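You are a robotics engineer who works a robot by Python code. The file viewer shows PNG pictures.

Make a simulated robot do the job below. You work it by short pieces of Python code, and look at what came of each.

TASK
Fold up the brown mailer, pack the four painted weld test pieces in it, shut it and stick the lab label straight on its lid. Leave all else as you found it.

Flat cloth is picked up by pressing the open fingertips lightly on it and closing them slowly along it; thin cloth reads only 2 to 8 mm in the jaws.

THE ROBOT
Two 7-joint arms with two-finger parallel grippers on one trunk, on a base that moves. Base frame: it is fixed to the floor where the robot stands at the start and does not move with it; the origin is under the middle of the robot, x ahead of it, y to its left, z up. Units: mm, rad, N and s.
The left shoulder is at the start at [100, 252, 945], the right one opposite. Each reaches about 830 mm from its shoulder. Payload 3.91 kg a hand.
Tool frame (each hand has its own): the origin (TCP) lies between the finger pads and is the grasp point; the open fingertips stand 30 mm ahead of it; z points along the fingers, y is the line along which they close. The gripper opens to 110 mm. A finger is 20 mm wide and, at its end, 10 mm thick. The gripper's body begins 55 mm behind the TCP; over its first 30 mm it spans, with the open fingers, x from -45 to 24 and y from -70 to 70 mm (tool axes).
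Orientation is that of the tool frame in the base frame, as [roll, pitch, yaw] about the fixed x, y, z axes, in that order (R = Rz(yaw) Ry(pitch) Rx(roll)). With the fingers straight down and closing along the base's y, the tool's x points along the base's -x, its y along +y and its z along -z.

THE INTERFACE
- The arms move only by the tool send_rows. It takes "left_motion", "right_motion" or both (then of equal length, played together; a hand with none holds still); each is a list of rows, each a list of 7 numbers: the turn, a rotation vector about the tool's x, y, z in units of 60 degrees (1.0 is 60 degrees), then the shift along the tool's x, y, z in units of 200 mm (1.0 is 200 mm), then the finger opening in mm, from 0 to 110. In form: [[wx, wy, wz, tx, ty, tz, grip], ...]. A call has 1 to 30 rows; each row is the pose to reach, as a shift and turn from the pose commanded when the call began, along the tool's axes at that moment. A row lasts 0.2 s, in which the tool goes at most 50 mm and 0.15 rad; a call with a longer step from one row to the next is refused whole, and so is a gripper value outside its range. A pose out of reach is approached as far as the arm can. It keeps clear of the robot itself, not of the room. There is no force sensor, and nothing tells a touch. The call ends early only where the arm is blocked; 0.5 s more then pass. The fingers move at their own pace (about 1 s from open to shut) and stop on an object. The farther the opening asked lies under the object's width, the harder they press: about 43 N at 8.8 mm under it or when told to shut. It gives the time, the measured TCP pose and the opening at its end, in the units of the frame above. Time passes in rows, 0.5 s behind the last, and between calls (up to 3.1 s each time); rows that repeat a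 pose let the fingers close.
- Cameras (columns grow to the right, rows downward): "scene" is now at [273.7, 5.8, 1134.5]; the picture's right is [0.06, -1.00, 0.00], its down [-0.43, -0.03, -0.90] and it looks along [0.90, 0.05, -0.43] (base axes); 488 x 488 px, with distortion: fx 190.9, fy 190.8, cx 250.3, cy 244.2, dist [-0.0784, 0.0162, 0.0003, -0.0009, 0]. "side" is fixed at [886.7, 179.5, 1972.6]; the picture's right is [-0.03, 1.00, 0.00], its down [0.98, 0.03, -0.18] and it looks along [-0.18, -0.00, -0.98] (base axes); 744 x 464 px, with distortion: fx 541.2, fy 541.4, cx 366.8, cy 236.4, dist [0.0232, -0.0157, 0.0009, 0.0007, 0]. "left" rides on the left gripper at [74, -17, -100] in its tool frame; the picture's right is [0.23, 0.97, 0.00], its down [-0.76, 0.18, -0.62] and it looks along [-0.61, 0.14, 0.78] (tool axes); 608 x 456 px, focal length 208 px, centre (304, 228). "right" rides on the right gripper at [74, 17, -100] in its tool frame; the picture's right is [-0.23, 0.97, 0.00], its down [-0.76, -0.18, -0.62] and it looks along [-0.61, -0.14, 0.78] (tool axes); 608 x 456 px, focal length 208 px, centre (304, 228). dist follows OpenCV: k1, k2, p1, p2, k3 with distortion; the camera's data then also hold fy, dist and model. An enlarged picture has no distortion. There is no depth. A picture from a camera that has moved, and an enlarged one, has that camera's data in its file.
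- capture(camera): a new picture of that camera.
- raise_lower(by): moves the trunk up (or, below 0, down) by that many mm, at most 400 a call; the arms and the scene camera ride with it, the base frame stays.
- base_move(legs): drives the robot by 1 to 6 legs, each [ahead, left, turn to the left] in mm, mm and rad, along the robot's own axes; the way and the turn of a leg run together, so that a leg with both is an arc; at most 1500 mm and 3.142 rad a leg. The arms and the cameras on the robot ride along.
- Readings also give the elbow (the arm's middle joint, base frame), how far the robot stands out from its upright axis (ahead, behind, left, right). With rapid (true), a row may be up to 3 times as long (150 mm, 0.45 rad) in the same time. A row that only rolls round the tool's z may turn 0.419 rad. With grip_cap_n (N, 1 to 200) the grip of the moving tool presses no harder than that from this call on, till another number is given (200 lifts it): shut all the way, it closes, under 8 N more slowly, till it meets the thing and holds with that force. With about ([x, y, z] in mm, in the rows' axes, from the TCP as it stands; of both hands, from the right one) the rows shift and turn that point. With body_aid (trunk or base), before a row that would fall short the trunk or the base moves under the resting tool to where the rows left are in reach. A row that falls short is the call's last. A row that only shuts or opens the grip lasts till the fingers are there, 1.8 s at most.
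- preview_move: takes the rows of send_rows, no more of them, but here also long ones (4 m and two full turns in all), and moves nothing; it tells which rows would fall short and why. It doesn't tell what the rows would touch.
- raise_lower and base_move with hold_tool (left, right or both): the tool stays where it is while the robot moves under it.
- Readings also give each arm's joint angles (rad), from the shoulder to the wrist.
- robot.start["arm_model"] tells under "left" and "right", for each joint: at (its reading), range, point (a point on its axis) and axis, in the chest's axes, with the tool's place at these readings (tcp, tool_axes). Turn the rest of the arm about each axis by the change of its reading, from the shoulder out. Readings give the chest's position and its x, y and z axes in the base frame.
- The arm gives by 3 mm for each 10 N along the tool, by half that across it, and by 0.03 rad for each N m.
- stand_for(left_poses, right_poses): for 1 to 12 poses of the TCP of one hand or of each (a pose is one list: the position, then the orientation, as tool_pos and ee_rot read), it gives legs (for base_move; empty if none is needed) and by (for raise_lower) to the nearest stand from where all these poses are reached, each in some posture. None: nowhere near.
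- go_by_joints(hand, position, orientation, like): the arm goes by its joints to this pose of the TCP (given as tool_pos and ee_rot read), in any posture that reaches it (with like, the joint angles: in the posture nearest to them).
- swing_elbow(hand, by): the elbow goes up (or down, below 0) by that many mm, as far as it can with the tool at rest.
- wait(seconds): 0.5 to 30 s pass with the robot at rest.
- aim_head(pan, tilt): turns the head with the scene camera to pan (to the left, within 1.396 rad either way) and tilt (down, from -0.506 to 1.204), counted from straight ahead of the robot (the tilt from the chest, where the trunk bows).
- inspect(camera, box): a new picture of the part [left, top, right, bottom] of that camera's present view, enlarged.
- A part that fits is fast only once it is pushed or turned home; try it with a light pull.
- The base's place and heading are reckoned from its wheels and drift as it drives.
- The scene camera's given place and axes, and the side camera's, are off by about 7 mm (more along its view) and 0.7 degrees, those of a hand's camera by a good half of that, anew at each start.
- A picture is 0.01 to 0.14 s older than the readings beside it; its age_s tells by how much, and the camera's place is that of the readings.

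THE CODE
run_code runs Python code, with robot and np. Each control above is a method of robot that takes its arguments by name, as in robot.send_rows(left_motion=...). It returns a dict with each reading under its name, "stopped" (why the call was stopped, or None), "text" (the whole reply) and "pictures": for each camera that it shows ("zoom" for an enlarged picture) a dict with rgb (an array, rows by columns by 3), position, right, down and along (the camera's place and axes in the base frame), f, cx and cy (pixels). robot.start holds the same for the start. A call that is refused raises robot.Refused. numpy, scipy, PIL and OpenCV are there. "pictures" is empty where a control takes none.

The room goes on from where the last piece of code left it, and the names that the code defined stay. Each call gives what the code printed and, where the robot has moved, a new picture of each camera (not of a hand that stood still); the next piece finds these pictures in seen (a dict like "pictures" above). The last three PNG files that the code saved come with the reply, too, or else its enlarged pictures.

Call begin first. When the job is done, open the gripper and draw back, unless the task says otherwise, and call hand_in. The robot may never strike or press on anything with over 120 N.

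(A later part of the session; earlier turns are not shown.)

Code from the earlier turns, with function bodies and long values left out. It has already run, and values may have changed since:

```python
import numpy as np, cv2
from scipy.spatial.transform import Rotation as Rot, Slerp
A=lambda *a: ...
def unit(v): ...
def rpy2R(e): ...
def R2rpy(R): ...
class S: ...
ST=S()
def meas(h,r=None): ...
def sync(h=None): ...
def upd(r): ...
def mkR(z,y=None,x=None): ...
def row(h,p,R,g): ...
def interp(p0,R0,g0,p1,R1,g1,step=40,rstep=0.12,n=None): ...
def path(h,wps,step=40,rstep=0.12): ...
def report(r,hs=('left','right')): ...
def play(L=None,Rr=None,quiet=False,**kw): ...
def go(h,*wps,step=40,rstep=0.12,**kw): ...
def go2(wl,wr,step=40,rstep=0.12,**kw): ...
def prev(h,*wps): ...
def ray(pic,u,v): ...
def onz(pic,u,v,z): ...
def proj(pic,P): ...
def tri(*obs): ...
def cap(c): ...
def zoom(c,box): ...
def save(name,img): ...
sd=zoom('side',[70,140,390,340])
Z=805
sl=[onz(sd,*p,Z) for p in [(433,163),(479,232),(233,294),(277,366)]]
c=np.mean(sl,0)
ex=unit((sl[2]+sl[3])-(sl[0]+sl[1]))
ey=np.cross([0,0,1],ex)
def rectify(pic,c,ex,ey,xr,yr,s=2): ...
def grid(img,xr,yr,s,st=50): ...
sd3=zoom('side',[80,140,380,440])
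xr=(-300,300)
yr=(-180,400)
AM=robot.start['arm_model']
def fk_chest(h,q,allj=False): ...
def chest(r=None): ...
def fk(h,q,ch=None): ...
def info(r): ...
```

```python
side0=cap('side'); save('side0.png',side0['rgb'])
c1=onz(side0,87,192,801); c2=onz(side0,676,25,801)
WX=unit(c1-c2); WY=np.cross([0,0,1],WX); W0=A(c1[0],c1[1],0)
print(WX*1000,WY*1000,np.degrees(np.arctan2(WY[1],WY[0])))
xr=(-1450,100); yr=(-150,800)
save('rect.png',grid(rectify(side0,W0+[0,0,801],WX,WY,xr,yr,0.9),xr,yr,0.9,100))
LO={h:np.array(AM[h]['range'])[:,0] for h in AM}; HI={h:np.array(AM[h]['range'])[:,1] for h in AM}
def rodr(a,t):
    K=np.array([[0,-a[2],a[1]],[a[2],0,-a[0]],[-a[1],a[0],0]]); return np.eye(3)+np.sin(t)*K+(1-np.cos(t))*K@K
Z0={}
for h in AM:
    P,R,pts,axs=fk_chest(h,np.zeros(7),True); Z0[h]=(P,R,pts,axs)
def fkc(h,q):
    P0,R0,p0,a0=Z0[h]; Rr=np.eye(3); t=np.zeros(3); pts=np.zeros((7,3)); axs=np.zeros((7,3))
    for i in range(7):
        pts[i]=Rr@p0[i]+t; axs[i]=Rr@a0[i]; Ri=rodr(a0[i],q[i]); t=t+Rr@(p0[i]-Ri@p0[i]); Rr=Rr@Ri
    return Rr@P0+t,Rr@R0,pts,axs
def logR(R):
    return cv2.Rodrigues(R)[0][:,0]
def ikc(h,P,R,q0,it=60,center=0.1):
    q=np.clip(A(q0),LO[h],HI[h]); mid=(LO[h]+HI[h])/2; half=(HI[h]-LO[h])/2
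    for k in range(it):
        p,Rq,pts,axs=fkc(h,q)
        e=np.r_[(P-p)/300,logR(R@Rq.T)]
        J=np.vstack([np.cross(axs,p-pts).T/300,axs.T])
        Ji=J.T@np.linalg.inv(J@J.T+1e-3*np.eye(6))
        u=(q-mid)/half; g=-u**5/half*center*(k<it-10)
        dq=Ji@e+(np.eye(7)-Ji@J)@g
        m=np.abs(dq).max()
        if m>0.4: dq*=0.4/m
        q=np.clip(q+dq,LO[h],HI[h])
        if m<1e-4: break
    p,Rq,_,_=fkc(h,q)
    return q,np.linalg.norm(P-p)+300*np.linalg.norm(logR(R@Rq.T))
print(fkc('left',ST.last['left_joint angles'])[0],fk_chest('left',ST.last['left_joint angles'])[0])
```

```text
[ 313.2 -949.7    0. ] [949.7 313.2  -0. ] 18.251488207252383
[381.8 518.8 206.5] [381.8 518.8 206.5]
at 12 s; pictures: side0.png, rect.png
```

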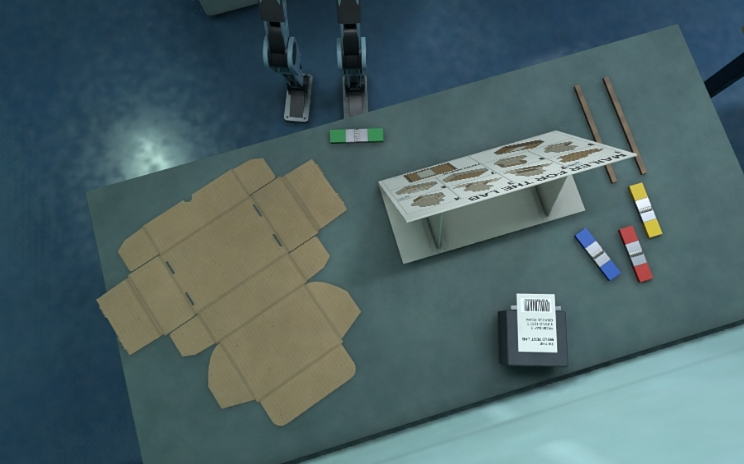

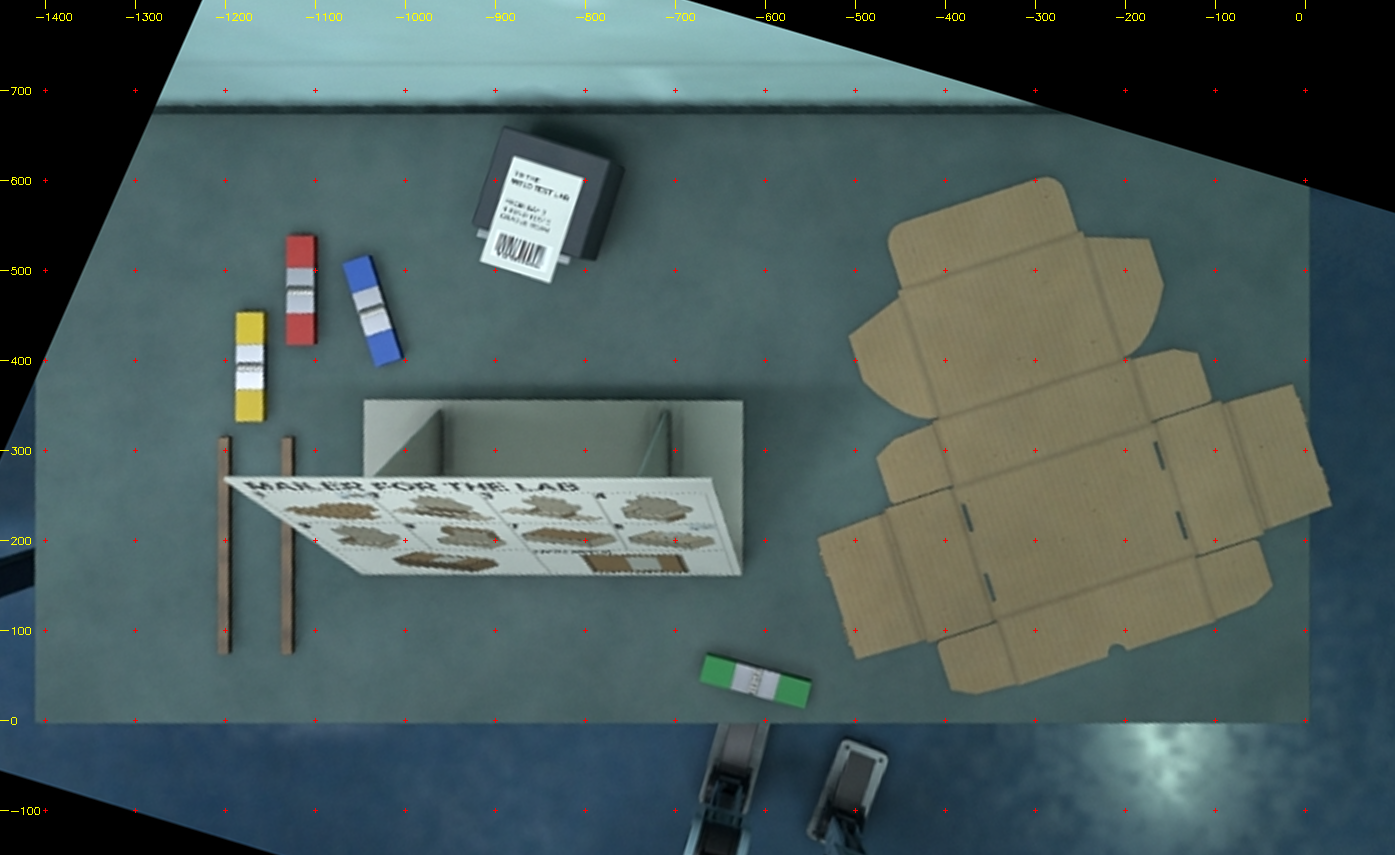

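```python
print(onz(side0,297,122,20))
tgt=W0-230*WX-300*WY
x,y,hd=ST.last['robot x, y, heading']; d=tgt-A(x,y,0)
r=upd(robot.base_move(legs=[[0,0,0.3185],[0,float(-d@WX),0],[float(d@WY),0,0]])); info(r); sync()
```

```text
[ 100.4 -107.9   20. ]
{'chest position': [240.1, -342.3, 1256.1], 'chest axes': [[0.9324, 0.3233, -0.1615], [-0.3276, 0.9448, 0.0], [0.1526, 0.0529, 0.9869]], 'stands out': [470.0, 280.0, 589.0, 457.0], 'robot x, y, heading': [248.6, -339.3, 0.334], 'trunk travel left (down, up)': [-505.0, 9.0], 'left_tool_pos': [456.0, 281.8, 1399.4], 'right_tool_pos': [703.6, -363.3, 1395.6], 'left_joint angles': [-0.202, 2.314, 0.564, 1.079, 2.173, -1.934, -0.03], 'right_joint angles': [2.393, 0.51, -1.529, 1.374, -1.037, 2.007, -2.138], 'head pan, tilt': [-0.199, 0.649], 'stopped': None} ]
at 18 s; pictures: scene, right, left, side
```

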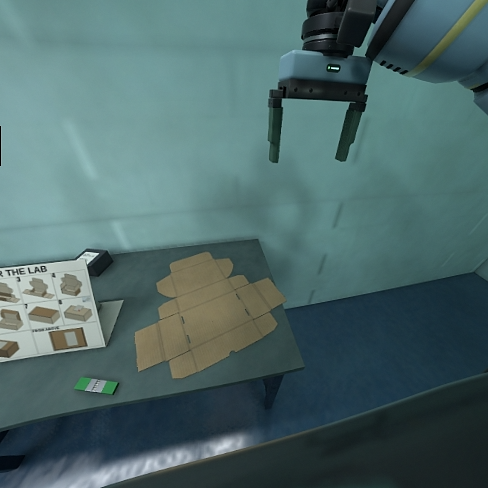

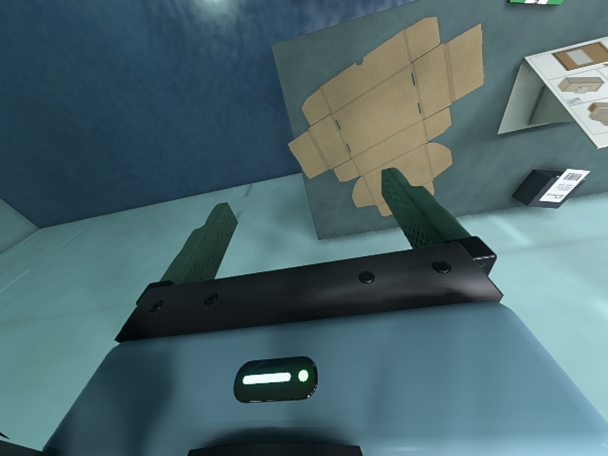

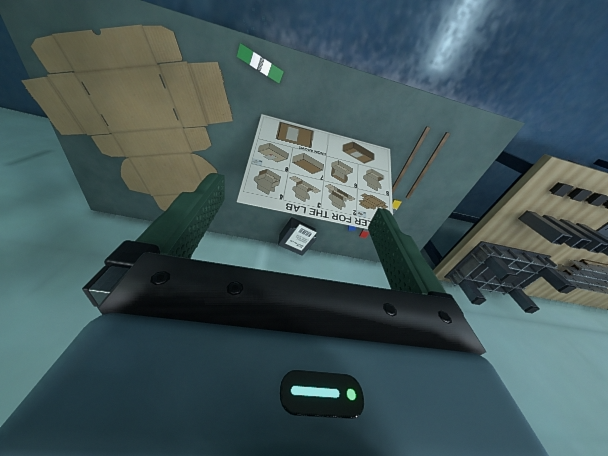

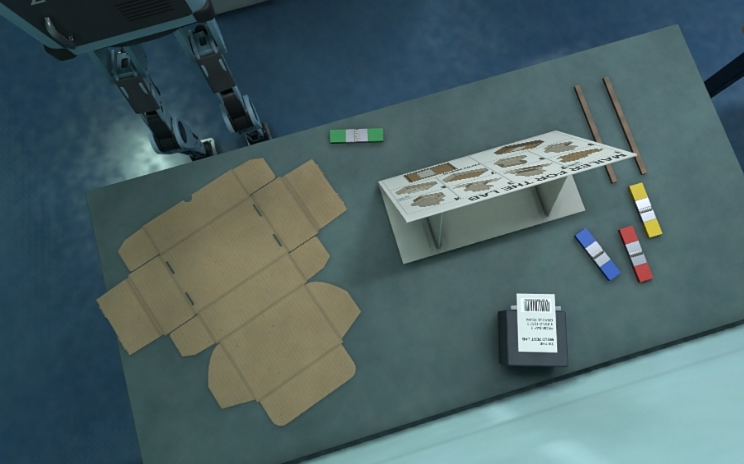

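```python
ST.RW=np.array([WX,WY,[0,0,1]]); ST.tW=-ST.RW@W0     # p_W = RW p_base + tW
ST.RW0=ST.RW.copy(); ST.tW0=ST.tW.copy()
CAL={c:(np.zeros(3),np.zeros(3)) for c in ['scene','left','right','side']}
def meas(h,r=None):
    r=r or ST.last
    return ST.RW@A(r[h+'_tool_pos'])+ST.tW, ST.RW@rpy2R(r[h+'_ee_rot'])
def chest(r=None):
    r=r or ST.last
    return ST.RW@A(r['chest position'])+ST.tW, ST.RW@A(r['chest axes']).T
def picW(p,c,cal=None):
    RW,tW=(ST.RW0,ST.tW0) if c=='side' else (ST.RW,ST.tW)
    q=dict(p); C=RW@np.column_stack([p['right'],p['down'],p['along']]); o=RW@A(p['position'])+tW
    U,_,Vt=np.linalg.svd(C); C=U@Vt
    q['raw']=(o,C); q['cam']=c
    return recal(q,cal)
def recal(q,cal=None):
    q=dict(q); o,C=q['raw']; w,t=(cal or CAL)[q['cam']]
    C2=C@Rot.from_rotvec(w).as_matrix(); q['position']=o+C@t; q['right'],q['down'],q['along']=C2.T
    return q
def cap(c): return picW(robot.capture(camera=c)['pictures'][c],c)
def zoom(c,box): return picW(robot.inspect(camera=c,box=[int(b) for b in box])['pictures']['zoom'],c)
def toBase(p,R):
    return [float(v) for v in ST.RW.T@(A(p)-ST.tW)],[float(v) for v in R2rpy(ST.RW.T@R)]
def ik(h,p,R,q0,ch=None,**k):
    c,C=ch or chest(); return ikc(h,C.T@(A(p)-c),C.T@R,q0,**k)
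def margin(h,q): return np.minimum(q-LO[h],HI[h]-q)
def armpts(h,q,ch=None):
    c,C=ch or chest(); p,R,pts,axs=fkc(h,q); return pts@C.T+c
def iks(h,p,R,ch=None,n=24,show=True,seed=0):
    rng=np.random.default_rng(seed); out=[]
    for k in range(n):
        q,e=ik(h,p,R,rng.uniform(LO[h],HI[h])*0.8,ch,it=80)
        if e<1.5 and all(np.abs(q-o).max()>0.4 for o in out): out.append(q)
    out.sort(key=lambda q:-margin(h,q).min())
    if show:
        for q in out: print('  ',h,[round(float(v),2) for v in q],'marg %.2f'%margin(h,q).min(),'elbow',armpts(h,q,ch)[3].round())
    return out
def gj(h,p,R,like=None):
    pos,rpy=toBase(p,R); kw={} if like is None else {'like':[float(v) for v in like]}
    r=upd(robot.go_by_joints(hand=h,position=pos,orientation=rpy,**kw)); sync(h); report(r,(h,)); 
    if r['stopped']: print(r['text'])
    return r
def play(L=None,Rr=None,quiet=False,**kw):
    seq={}
    if L: seq['left']=list(L)
    if Rr: seq['right']=list(Rr)
    n=max(len(s) for s in seq.values())
    for h in seq: seq[h]+= [seq[h][-1]]*(n-len(seq[h]))
    for i in range(0,n,30):
        args={h+'_motion':[row(h,*w) for w in s[i:i+30]] for h,s in seq.items()}
        r=upd(robot.send_rows(**args,**kw))
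        for h,s in seq.items():
            w=s[i:i+30][-1]; ST.cmd[h]=(A(w[0]),w[1]); ST.grip[h]=w[2]
        odd=[l for l in r['text'].split('\n') if any(k in l for k in ('short','reach','block','stop','back'))]
        if r['stopped'] or odd:
            print('!!',r['stopped'],odd); report(r,tuple(seq))
            for h in seq: sync(h)
            raise RuntimeError('move ended early')
    if not quiet: report(r,tuple(seq))
    return r
def RD(yaw=0):
    # fingers down; yaw=0: camera toward the robot, closing along table X
    return Rot.from_euler('z',yaw,degrees=True).as_matrix()@mkR([0,0,-1],x=[0,-1,0])
def Rx(a): return Rot.from_euler('x',a,degrees=True).as_matrix()
def Ry(a): return Rot.from_euler('y',a,degrees=True).as_matrix()
def Rz(a): return Rot.from_euler('z',a,degrees=True).as_matrix()
r=upd(robot.raise_lower(by=-100)); sync(); print(chest()[0],meas('left')[0],meas('right')[0])
for h,p in [('left',[-300,150,900]),('right',[-130,150,900])]:
    print(h); iks(h,p,RD(0))
```

```text
[-215.3 -246.9 1150.1] [-739.4  101.3 1300.6] [ -48.3  131.6 1297.7]
left
   left [2.15, 0.44, -1.87, 1.9, 1.6, -1.3, 1.42] marg 0.61 elbow [-589.   77. 1171.]
   left [1.94, 0.48, -1.62, 1.9, -1.68, 1.51, -1.73] marg 0.50 elbow [-598.   73. 1112.]
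   left [1.79, 0.47, -1.44, 1.9, 1.37, -1.65, 1.39] marg 0.35 elbow [-597.   67. 1070.]
right
   right [2.15, 0.48, -1.87, 1.93, 1.59, -1.31, 1.45] marg 0.58 elbow [ 161.   84. 1170.]
   right [1.93, 0.52, -1.61, 1.93, -1.68, 1.52, -1.7] marg 0.49 elbow [ 170.   80. 1110.]
   right [1.78, 0.51, -1.44, 1.93, 1.37, -1.66, 1.41] marg 0.35 elbow [ 168.   73. 1069.]
at 20 s; pictures: scene, right, left, side
```

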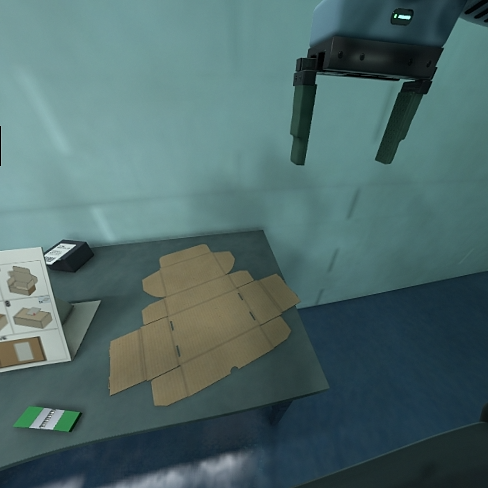

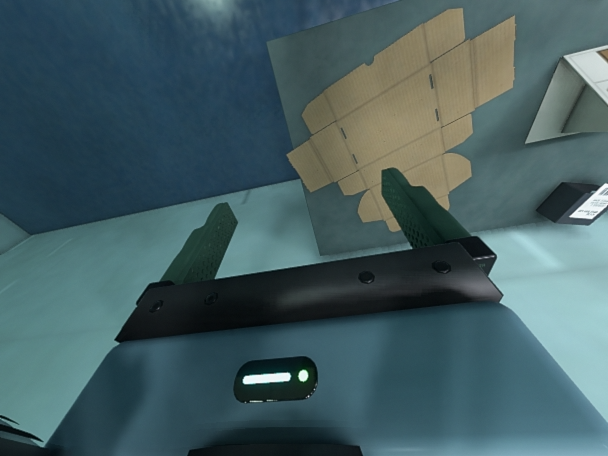

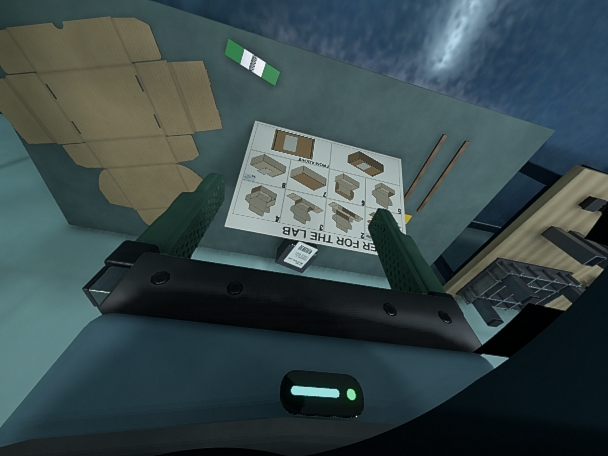

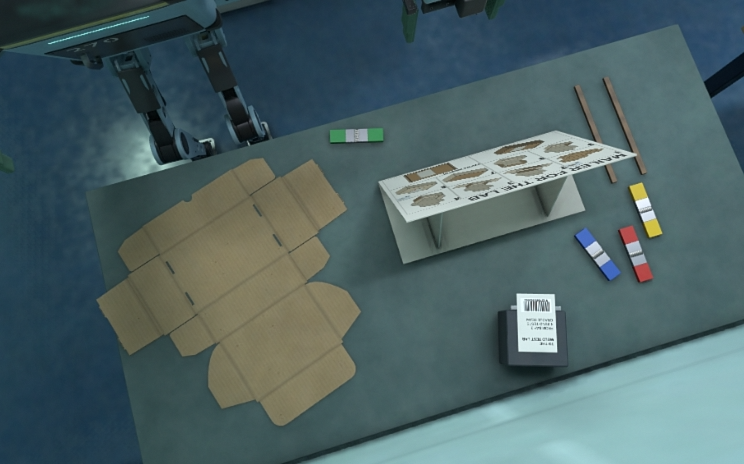

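```python
qL,e=ik('left',[-430,100,1150],RD(0),[2.15,0.44,-1.87,1.9,1.6,-1.3,1.42]); print(qL.tolist(),e)
qR,e=ik('right',[-30,100,1100],RD(0),[2.15,0.48,-1.87,1.93,-1.6,1.3,-1.7]); print(qR.tolist(),e)
gj('right',[-30,100,1100],RD(0),qR)
gj('left',[-430,100,1150],RD(0),qL)
r=upd(robot.aim_head(pan=0,tilt=0.7)); print(r['head pan, tilt'])
```

```text
[2.527287443421464, 0.8485220475425201, -1.5201574218399572, 2.029505468460729, 2.062764738026798, -1.7934624940847503, 1.2303507193407317] 1.069177535264551e-05
[2.4531378857615107, 0.8328798701866647, -1.5650305165241203, 2.128513692280434, -1.1585961305884445, 1.687031415162288, -1.8053754528134869] 5.721829206697676e-06
t=22.0 stopped=None
  right: p=[ -29.1  101.6 1099.9] err=[0. 0. 0.] rerr=[0. 0. 0.] gap=110.2 q=[2.48, 0.833, -1.595, 2.131, -1.154, 1.67, -1.813]
t=27.4 stopped=None
  left: p=[-430.4  100.2 1150. ] err=[0. 0. 0.] rerr=[0. 0. 0.] gap=110.1 q=[2.452, 0.846, -1.44, 2.032, 2.04, -1.831, 1.255]
[-0.002, 0.698]
at 29 s; pictures: scene, right, left, side
```

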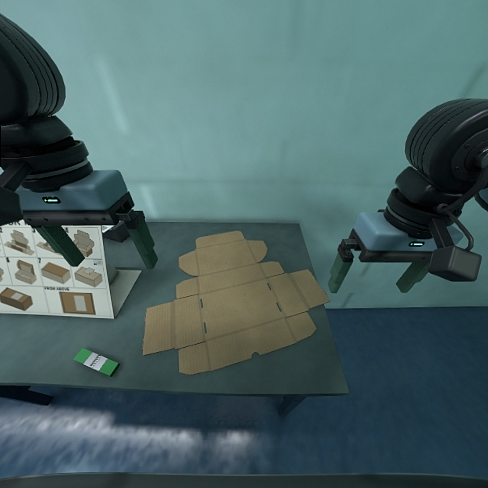

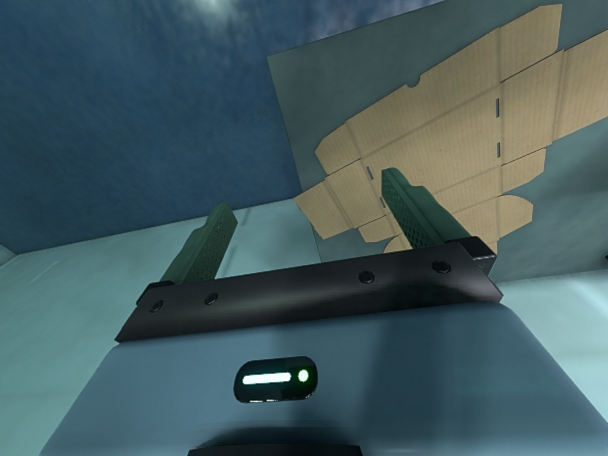

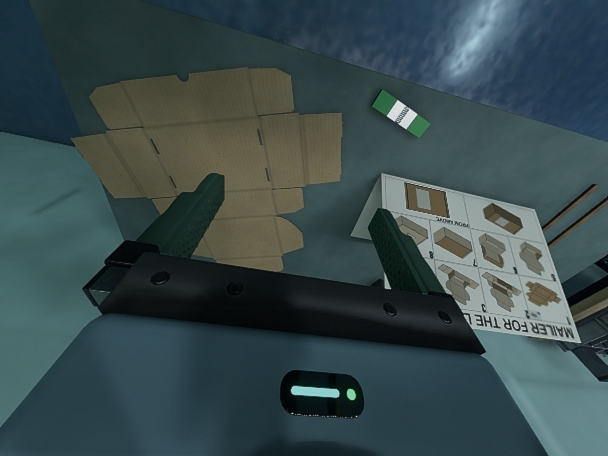

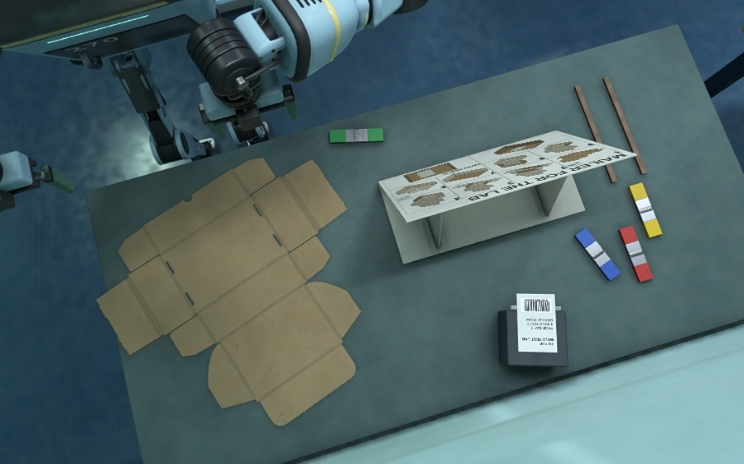

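```python
CP=[]
CP.append(cap('scene'))
for p,R in [([-150,150,1030],RD(0)),([-180,220,980],RD(50)),([-200,200,1000],RD(100)),([-180,200,980],RD(-40)),([-200,120,930],Rx(20)@RD(0))]:
    go('right',(p,R),quiet=True); upd(robot.wait(seconds=0.5)); CP.append(cap('right'))
go('right',([80,80,1050],RD(0)))
for p,R in [([-330,130,1030],RD(0)),([-300,200,980],RD(-50)),([-280,200,1000],RD(-100)),([-280,200,980],RD(40)),([-250,120,930],Rx(20)@RD(0))]:
    go('left',(p,R),quiet=True); upd(robot.wait(seconds=0.5)); CP.append(cap('left'))
go('left',([-450,40,1100],RD(0)))
CP.append(cap('scene')); CP.append(zoom('scene',[130,200,340,410])); CP.append(zoom('side',[80,140,380,440]))
def mont(ps,w=3,size=(456,342)):
    ims=[cv2.resize(p['rgb'] if isinstance(p,dict) else p,size,interpolation=cv2.INTER_AREA) for p in ps]
    while len(ims)%w: ims.append(ims[0]*0)
    return np.vstack([np.hstack(ims[i:i+w]) for i in range(0,len(ims),w)])
save('m.png',mont(CP[1:11],4,(380,285)))
```

```text
!! None ['right hand out of reach, approached as far as the arm can: row 4 (row 4: joint 7 at its end (1 is at the shoulder); short by 6.0 mm and 0.14 rad)']
t=34.0 stopped=None
  right: p=[-188.2  211.2  988.4] err=[ 11.8  11.2 -11.6] rerr=[ -0.3   0.2 -33. ] gap=110.2 q=[2.114, 0.298, -1.58, 1.587, -1.485, 1.583, -3.005]
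Traceback (most recent call last):
  File "code16", line 4, in <module>
    go('right',(p,R),quiet=True); upd(robot.wait(seconds=0.5)); CP.append(cap('right'))
    ~~^^^^^^^^^^^^^^^^^^^^^^^^^^
  File "code3", line 72, in go
    return play(s,None,**kw) if h=='left' else play(None,s,**kw)
                                               ~~~~^^^^^^^^^^^^^
  File "code14", line 58, in play
    raise RuntimeError('move ended early')
RuntimeError: move ended early
at 34 s; pictures: scene, right, side
```

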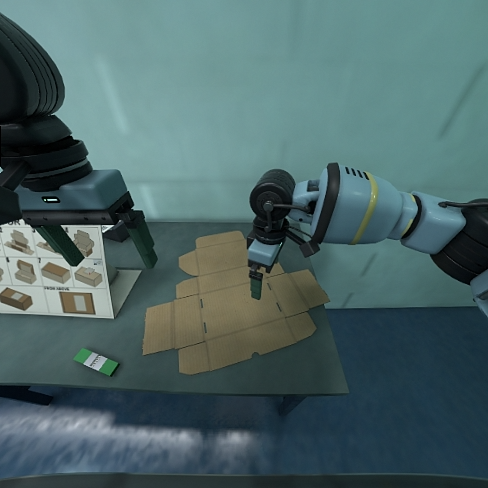

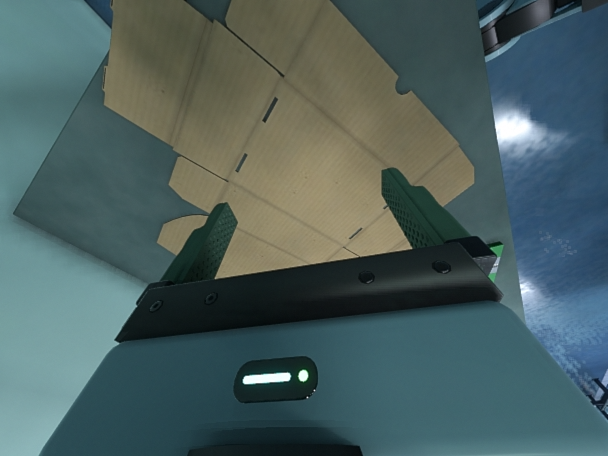

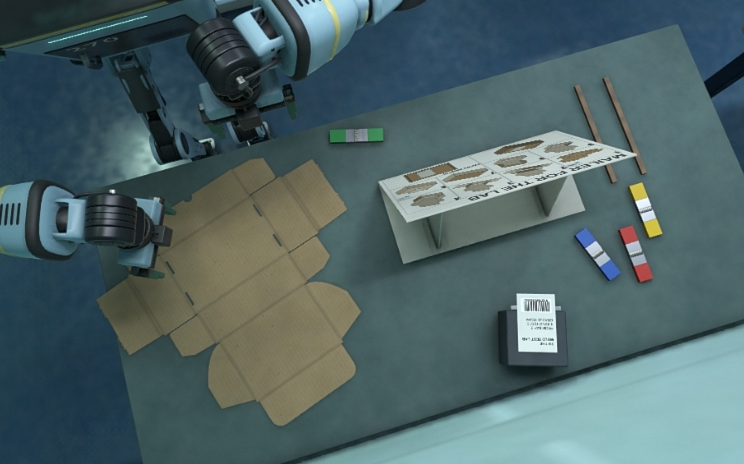

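```python
def sim(h,seq,q0=None,ch=None,show=True):
    q=A(q0 if q0 is not None else ST.last[h+'_joint angles']); worst=0; mm=np.ones(7)*9; qs=[]
    for w in seq:
        q,e=ik(h,w[0],w[1],q,ch,it=30,center=0.05); worst=max(worst,e); mm=np.minimum(mm,margin(h,q)); qs.append(q)
    if show: print(h,'worst err %.1f'%worst,'min margins',[round(float(v),2) for v in mm],'end q',[round(float(v),2) for v in q])
    return worst,qs
CP.append(cap('right'))
for p,R in [([-260,200,980],RD(-40)),([-280,220,1000],RD(-100)),([-200,120,930],Rx(20)@RD(0))]:
    go('right',(p,R),quiet=True); upd(robot.wait(seconds=0.5)); CP.append(cap('right'))
go('right',([80,80,1050],RD(0)))
for p,R in [([-330,130,1030],RD(0)),([-330,200,980],RD(-50)),([-240,200,1000],RD(100)),([-250,200,980],RD(40)),([-250,120,930],Rx(20)@RD(0))]:
    go('left',(p,R),quiet=True); upd(robot.wait(seconds=0.5)); CP.append(cap('left'))
go('left',([-450,40,1100],RD(0)))
CP.append(cap('scene')); CP.append(zoom('scene',[130,200,340,410])); CP.append(zoom('side',[80,140,380,440]))
def mont(ps,w=3,size=(456,342)):
    ims=[cv2.resize(p['rgb'] if isinstance(p,dict) else p,size,interpolation=cv2.INTER_AREA) for p in ps]
    while len(ims)%w: ims.append(ims[0]*0)
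    return np.vstack([np.hstack(ims[i:i+w]) for i in range(0,len(ims),w)])
save('m.png',mont(CP[1:12],4,(380,285)))
```

```text
t=46.8 stopped=None
  right: p=[  79.1   79.2 1051.1] err=[-0.9 -0.8  1.1] rerr=[ 0.1 -0.3  0.1] gap=110.2 q=[2.416, 1.218, -1.698, 2.286, -1.309, 1.67, -2.058]
t=63.5 stopped=None
  left: p=[-449.3   40.3 1099.8] err=[ 0.7  0.3 -0.2] rerr=[ 0.2 -0.2 -0.4] gap=110.1 q=[2.635, 1.016, -1.7, 2.327, 2.068, -1.634, 1.286]
at 63 s; pictures: scene, right, left, side, m.png
```

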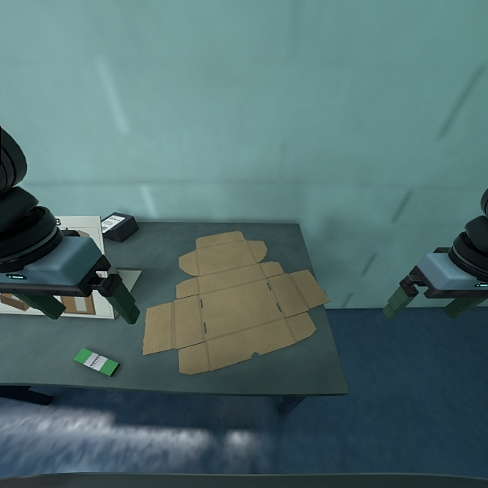

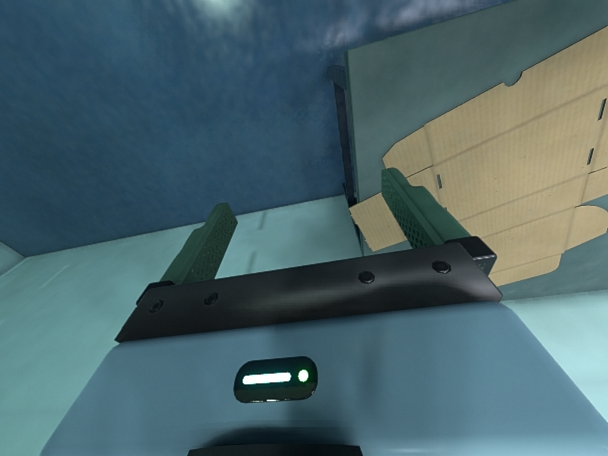

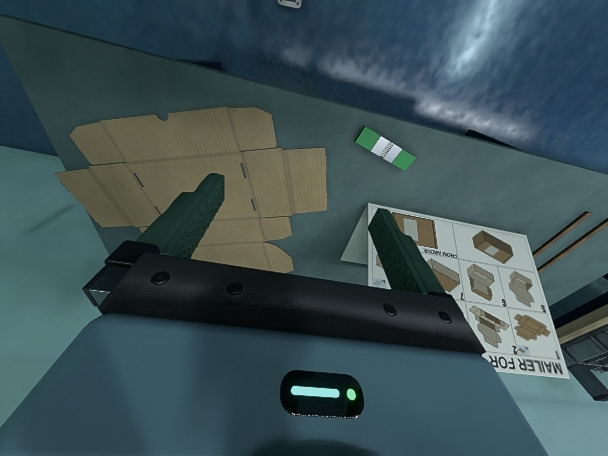

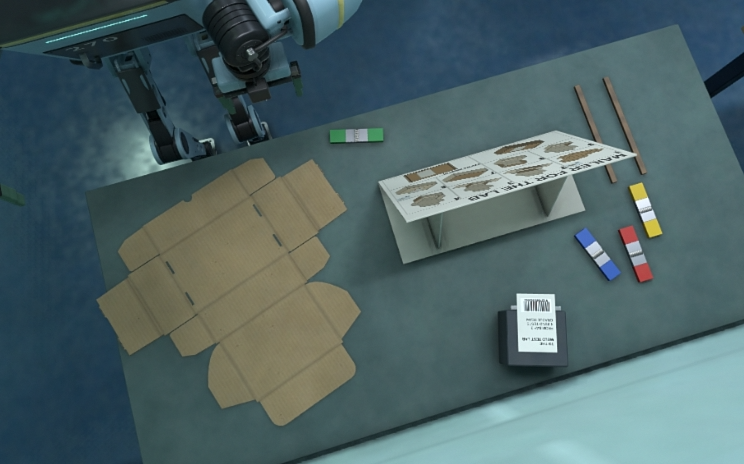

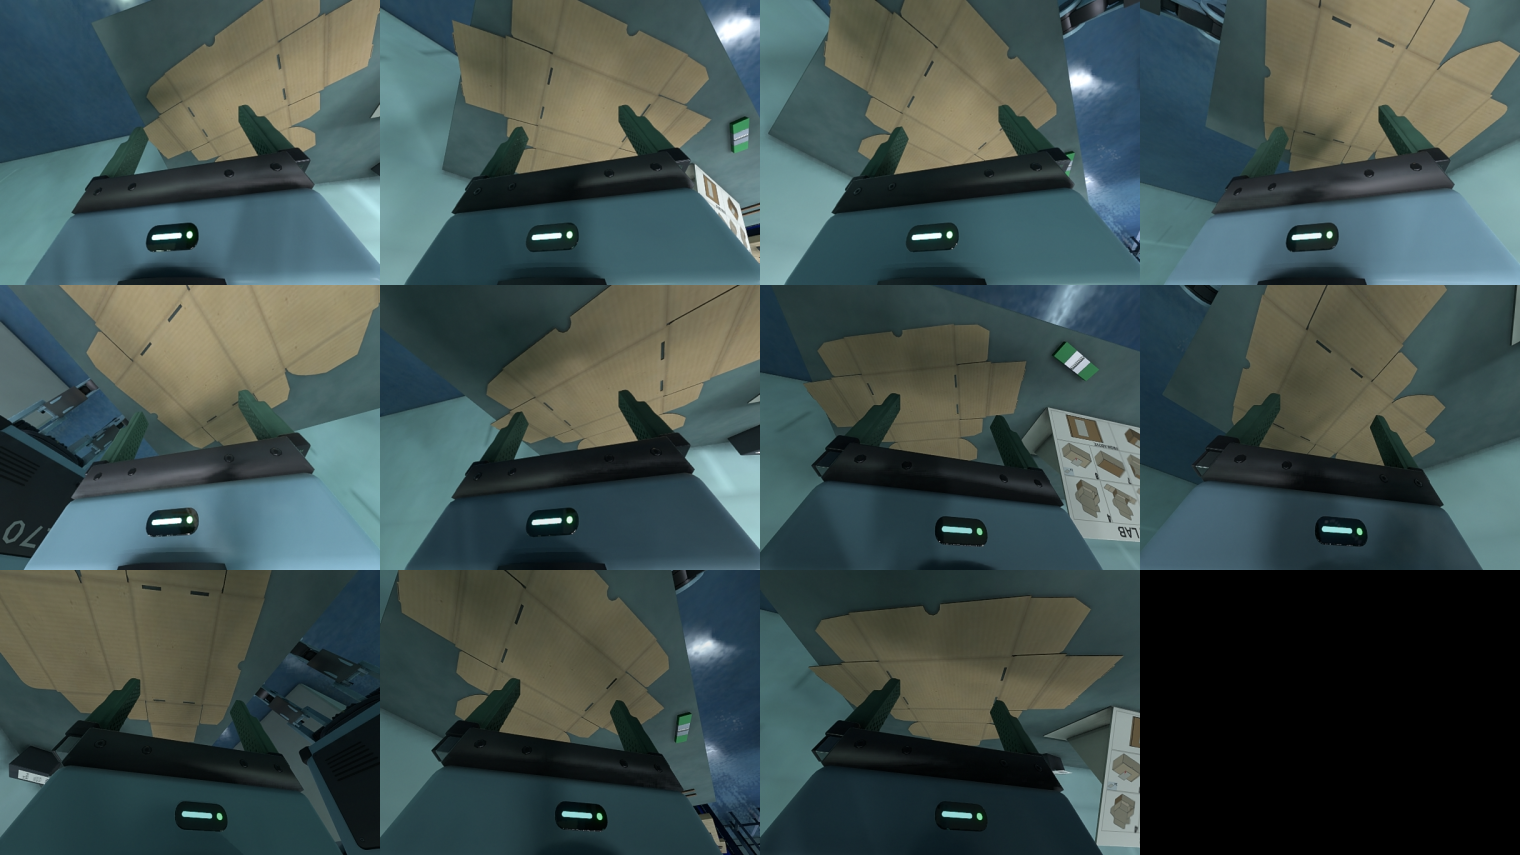

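```python
from scipy.optimize import least_squares
from scipy.ndimage import map_coordinates, gaussian_filter
# outline segments of right half, (p0,p1), card on the left of the direction p0->p1 (CCW)
SEG=[((15,-153.8),(112,-153.8)),((119,-151.2),(160,-148.4)),((165,-146.8),(184,-137)),((187.3,-132),(187.3,-88)),((206,-72.8),(273,-70.7)),((277,-68),(277,-59)),((277,-22),(277,22)),((277,59),(277,68)),((273,70.7),(206,72.8)),((187.3,88),(187.3,132)),((184,137),(165,146.8)),((174.5,222),(174.5,269)),((171,273.5),(112,295)),((102.5,308),(102.5,348)),((78,373.6),(0,373.6)),
 ((109.7,53),(109.7,28))[::-1],((113.9,53),(113.9,28)),((109.7,-53),(109.7,-28)),((113.9,-28),(113.9,-53))]
SP=[];SN=[];SI=[]
for i,(a,b) in enumerate(SEG):
    a=A(a);b=A(b); d=unit(b-a); n=A(d[1],-d[0]); L=np.linalg.norm(b-a)
    for t in np.linspace(0,1,max(2,int(L/8))):
        for s in (1,-1):
            p=a+(b-a)*t; SP.append([p[0]*s,p[1]]); SN.append([n[0]*s,n[1]]); SI.append(i)
SP=np.array(SP);SN=np.array(SN);SI=np.array(SI)
def pr(pic,P):
    P=np.atleast_2d(P)-pic['position']; zz=P@pic['along']; x=P@pic['right']/zz; y=P@pic['down']/zz
    if pic.get('dist') is not None:
        k1,k2,p1,p2,k3=pic['dist']; r2=x*x+y*y; k=1+k1*r2+k2*r2*r2
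        x,y=x*k+2*p1*x*y+p2*(r2+2*x*x), y*k+p1*(r2+2*y*y)+2*p2*x*y
    uv=np.c_[x*pic['f']+pic['cx'],y*pic.get('fy',pic['f'])+pic['cy']]; uv[zz<1]=np.nan
    return uv
def B2W(b,P):
    P=np.atleast_2d(A(P)); 
    if P.shape[1]==2: P=np.c_[P,np.zeros(len(P))]
    return P@Rz(b[2]).T+A(b[0],b[1],b[3])
def brown(pic):
    if 'br' not in pic:
        im=pic['rgb'].astype(float); pic['br']=gaussian_filter(im[...,0]-0.5*im[...,2]-0.4*im[...,1],0.5)
    return pic['br']
def edges(pic,P3,N3,rng_mm,sel=None,minpx=3):
    uv=pr(pic,P3); uv2=pr(pic,P3+N3); T3=np.cross([0,0,1],N3); uv3=pr(pic,P3+T3); im=brown(pic); H,W=im.shape; out=[]
    for i in range(len(P3)):
        if sel is not None and not sel[i]: continue
        if not np.isfinite(uv[i]).all(): continue
        t=unit(uv3[i]-uv[i]); n=A(t[1],-t[0]); sc=n@(uv2[i]-uv[i]); n=n*np.sign(sc); sc=abs(sc)
        Rg=max(minpx,rng_mm*sc); s=np.arange(-Rg-2,Rg+2,0.25); pts=uv[i]+s[:,None]*n
        if pts.min()<1 or pts[:,0].max()>W-2 or pts[:,1].max()>H-2: continue
        v=np.mean([map_coordinates(im,[(pts+t*k)[:,1],(pts+t*k)[:,0]],order=1,mode='nearest') for k in (-1,0,1)],0)
        g=v[:-8]-v[8:]; k=g.argmax()
        if g[k]<12 or v[k]<8 or k<2 or k>len(g)-3: continue
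        if pic['cam'] in HM and 'zoomed' not in pic and im.shape==(456,608) and pic['f']<220 and HM[pic['cam']][int(pts[k+4,1]),int(pts[k+4,0])]: continue
        w=np.clip(g[max(0,k-4):k+5]-0.6*g[k],0,None); kk=(np.arange(max(0,k-4),min(len(g),k+5))*w).sum()/w.sum()
        out.append((i,*(uv[i]+n*(s[0]+0.25*(kk+4))),*n,sc))
    return np.array(out).reshape(-1,6)
HM={}
m=np.zeros((456,608),np.uint8)
cv2.fillPoly(m,[np.array([(0,456),(0,300),(110,300),(135,280),(160,270),(190,220),(220,195),(243,215),(228,275),(400,250),(374,192),(378,162),(402,162),(432,182),(475,232),(505,255),(608,300),(608,456)])],1); HM['right']=m
m=np.zeros((456,608),np.uint8)
cv2.fillPoly(m,[np.array([(0,456),(0,300),(75,285),(110,238),(135,235),(178,188),(208,168),(230,170),(230,205),(205,252),(380,272),(362,225),(378,202),(398,208),(422,238),(450,286),(608,310),(608,456)])],1); HM['left']=m
cams=['left','right','scene','side']
def unpack(x):
    cal={c:(x[4+6*i:7+6*i]/1000,x[7+6*i:10+6*i]) for i,c in enumerate(cams)}
    return x[:4],cal,x[28],x[29:]
def model(b,sc,off): return B2W(b,(SP+SN*off[SI][:,None])*(1+sc/1000))
x=np.zeros(29+len(SEG)); x[:4]=[-257,223,17.8,804]
for rg in (14,10,6,3,2):
    b,cal,sc,off=unpack(x); P3=model(b,sc,off); N3=np.c_[SN,np.zeros(len(SN))]@Rz(b[2]).T
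    E=[edges(recal(p,cal),P3,N3,rg,sel=(SI<15) if rg>3 else None,minpx=2) for p in CP]
    def res(x):
        b,cal,sc,off=unpack(x); P3=model(b,sc,off); o=[]
        for p,e in zip(CP,E):
            if len(e): uv=pr(recal(p,cal),P3[e[:,0].astype(int)]); o.append(((uv-e[:,1:3])*e[:,3:5]).sum(1)/np.sqrt(0.5**2+(0.7*e[:,5])**2))
        pri=np.r_[[7]*3,[3]*3,[7]*3,[3]*3,[12]*3,[7]*3,[20]*3,[15]*3,10,[0.7]*len(SEG)]
        return np.r_[np.concatenate(o),3*x[4:]/pri]
    s=least_squares(res,x,loss='soft_l1'); x=s.x
    print(rg,[len(e) for e in E],np.median(np.abs(s.fun)).round(2),x[:4])
b,cal,sc,off=unpack(x); print(x[4:28].reshape(4,6),sc,off)
P3=model(b,sc,off)
ims=[]
for p,e in zip(CP,E):
    uv=pr(recal(p,cal),P3[e[:,0].astype(int)]); print(p['cam'],'rms mm',np.sqrt(np.median((((uv-e[:,1:3])*e[:,3:5]).sum(1)/e[:,5])**2)).round(2))
```

```text
14 [122, 80, 64, 59, 59, 69, 62, 87, 63, 69, 61, 65, 121, 123, 164] 0.29 [-257.6  227.7   18.3  805.1]
10 [162, 86, 74, 64, 65, 72, 69, 95, 68, 69, 68, 89, 162, 164, 164] 0.3 [-257.7  227.6   18.3  805.2]
6 [162, 92, 76, 65, 66, 72, 73, 94, 68, 70, 69, 89, 162, 164, 164] 0.31 [-257.6  227.6   18.3  805.2]
3 [172, 115, 92, 84, 81, 84, 92, 110, 81, 90, 91, 96, 173, 188, 188] 0.32 [-257.6  227.7   18.3  805.1]
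2 [172, 115, 94, 84, 80, 84, 92, 110, 81, 90, 90, 96, 173, 188, 188] 0.32 [-257.7  227.7   18.3  805. ]
[[  4.5   1.5  -2.3   1.9  -1.3  -6.3]
 [  2.   -1.4  -5.5   1.6   1.6  -6.3]
 [-14.7   2.4  -8.2  -6.2  -3.5  -2.6]
 [ -2.6  -0.5  -6.4   1.9  -0.4  -1.2]] 0.7145261006095153 [-0.2  0.1 -0.  -0.1  0.8 -0.  -0.1 -0.1  0.2  0.  -0.1  0.3 -0.   0.   0.1 -0.5 -0.1 -0.4 -0.1]
scene rms mm 0.61
right rms mm 0.86
right rms mm 0.73
right rms mm 0.48
right rms mm 0.54
right rms mm 0.26
right rms mm 0.89
left rms mm 0.23
left rms mm 0.16
left rms mm 0.46
left rms mm 0.51
left rms mm 0.17
scene rms mm 0.59
scene rms mm 0.33
side rms mm 0.06
at 63 s; pictures: none, as the robot has not moved
```

```python
CAL.update(cal); BX=b.copy(); OFF=off.copy(); SC=sc
def probe(h,xy,R,z0,z1,dz=1.0,thr=1.2,g=None):
    out=[]; e0=None
    for z in np.arange(z0,z1-0.01,-dz):
        r=go(h,([xy[0],xy[1],z],R,g,2),quiet=True); p=meas(h)[0]; e=p[2]-z; out.append((round(float(z),1),round(float(p[2]),1)))
        if e0 is None: e0=e
        if e-e0>thr: break
    print(h,out); return out
go2([([-480,35,900],RD(0),0)],[([-80,50,900],RD(0),0)])
go2([([-480,35,845],RD(0),0)],[([-80,50,845],RD(0),0)],step=20)
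probe('right',(-80,50),RD(0),840,822,thr=1.8); go('right',([-80,50,860],))
probe('left',(-480,35),RD(0),840,822,thr=1.8); go('left',([-480,35,860],))
```

```text
t=65.3 stopped=None
  left: p=[-479.7   34.7  897.9] err=[ 0.3 -0.3 -2.1] rerr=[ 0.4 -0.  -0.2] gap=0.1 q=[2.154, 1.134, -1.988, 2.44, 1.381, -1.339, 1.297]
  right: p=[-80.   50.3 898.7] err=[ 0.   0.3 -1.3] rerr=[-0.  -0.4 -0.1] gap=0.0 q=[2.094, 0.675, -1.892, 2.332, -1.71, 1.337, -1.463]
t=66.4 stopped=None
  left: p=[-479.    37.1  843.7] err=[ 1.   2.1 -1.3] rerr=[ 0.3  0.1 -0.2] gap=0.1 q=[2.012, 1.091, -2.039, 2.377, 1.216, -1.253, 1.325]
  right: p=[-78.6  51.6 842.6] err=[ 1.4  1.6 -2.4] rerr=[-0.1 -0.2  0. ] gap=0.0 q=[1.974, 0.654, -1.963, 2.274, -1.869, 1.283, -1.457]
right [(840.0, 839.0), (839.0, 836.6), (838.0, 835.7), (837.0, 835.4), (836.0, 834.2), (835.0, 833.3), (834.0, 833.0), (833.0, 831.5), (832.0, 830.2), (831.0, 830.0), (830.0, 830.0), (829.0, 830.0)]
t=74.4 stopped=None
  right: p=[-80.3  50.6 858.3] err=[-0.3  0.6 -1.7] rerr=[-0.  -0.2 -0.2] gap=0.0 q=[2.0, 0.66, -1.948, 2.292, -1.834, 1.295, -1.456]
left [(840.0, 839.3), (839.0, 836.7), (838.0, 836.0), (837.0, 836.0), (836.0, 837.6)]
t=78.1 stopped=None
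  left: p=[-479.6   34.   860.5] err=[ 0.4 -1.   0.5] rerr=[ 0.4  0.  -0.2] gap=0.1 q=[2.033, 1.108, -2.011, 2.402, 1.255, -1.285, 1.319]
at 78 s; pictures: scene, right, left, side
```

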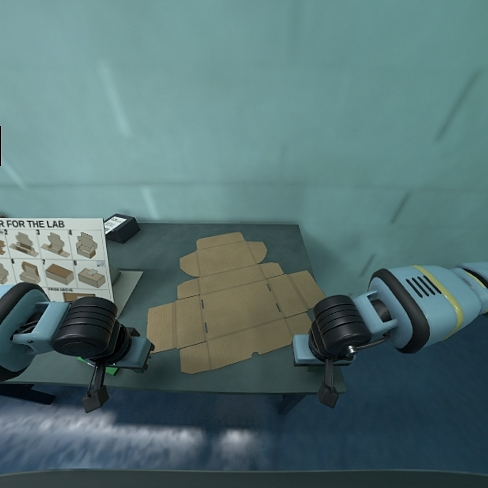

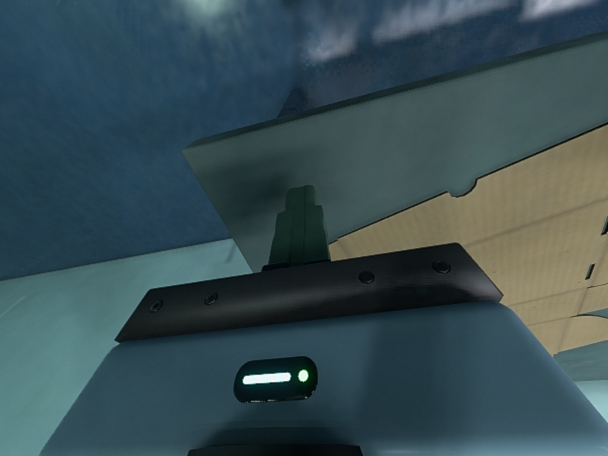

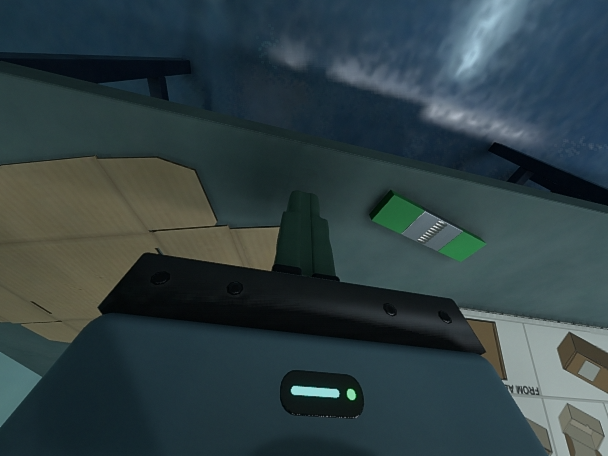

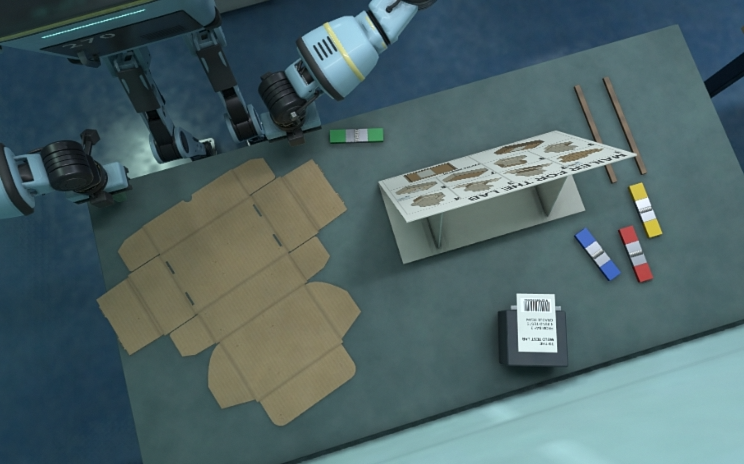

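```python
go('left',([-480,35,840],),step=10)
probe('left',(-480,35),RD(0),836,826,dz=2,thr=4.5); go('left',([-480,35,860],))
def res2(x):
    return np.r_[res(x),(x[3]-802.2)*100]
s=least_squares(res2,x,loss='soft_l1'); print(np.median(np.abs(s.fun)),s.x[:4],s.x[4:28].reshape(4,6),s.x[28])
go2([([-400,100,960],RD(90),40)],[([-80,100,960],RD(0),40)])
z=zoom('right',[200,140,400,290])
z=zoom('scene',[260,300,400,440])
z=zoom('scene',[60,300,200,440])
```

```text
t=78.9 stopped=None
  left: p=[-478.9   33.9  839.7] err=[ 1.1 -1.1 -0.3] rerr=[ 0.3 -0.  -0.2] gap=0.1 q=[2.032, 1.086, -2.068, 2.381, 1.21, -1.239, 1.335]
left [(836.0, 836.2), (834.0, 833.9), (832.0, 831.0), (830.0, 829.8), (828.0, 829.7), (826.0, 829.7)]
t=83.4 stopped=None
  left: p=[-481.3   37.1  859.2] err=[-1.3  2.1 -0.8] rerr=[ 0.3 -0.  -0.2] gap=0.1 q=[2.059, 1.105, -2.025, 2.402, 1.264, -1.279, 1.319]
0.35275971340645873 [-257.6  227.7   18.4  802.2] [[  2.1   2.6  -3.8   1.7  -4.1  -4.5]
 [  1.1   0.3  -6.3   1.   -0.6  -4.2]
 [-14.7   1.1  -9.5  -5.7  -1.4  -0.7]
 [ -3.4  -0.2  -8.4   1.5  -1.5   1.4]] 0.6812035959867117
t=86.5 stopped=None
  left: p=[-398.7   99.4  959. ] err=[ 1.3 -0.6 -1. ] rerr=[ 0.   0.3 -0. ] gap=40.2 q=[2.161, 0.805, -1.772, 2.204, 1.606, -1.442, 2.943]
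  right: p=[-80.6  99.9 959.9] err=[-0.6 -0.1 -0.1] rerr=[-0.1 -0.2  0. ] gap=39.9 q=[2.183, 0.679, -1.796, 2.182, -1.52, 1.405, -1.644]
at 86 s; pictures: scene, right, left, side, 113_zoom.png, 114_zoom.png, 115_zoom.png
```

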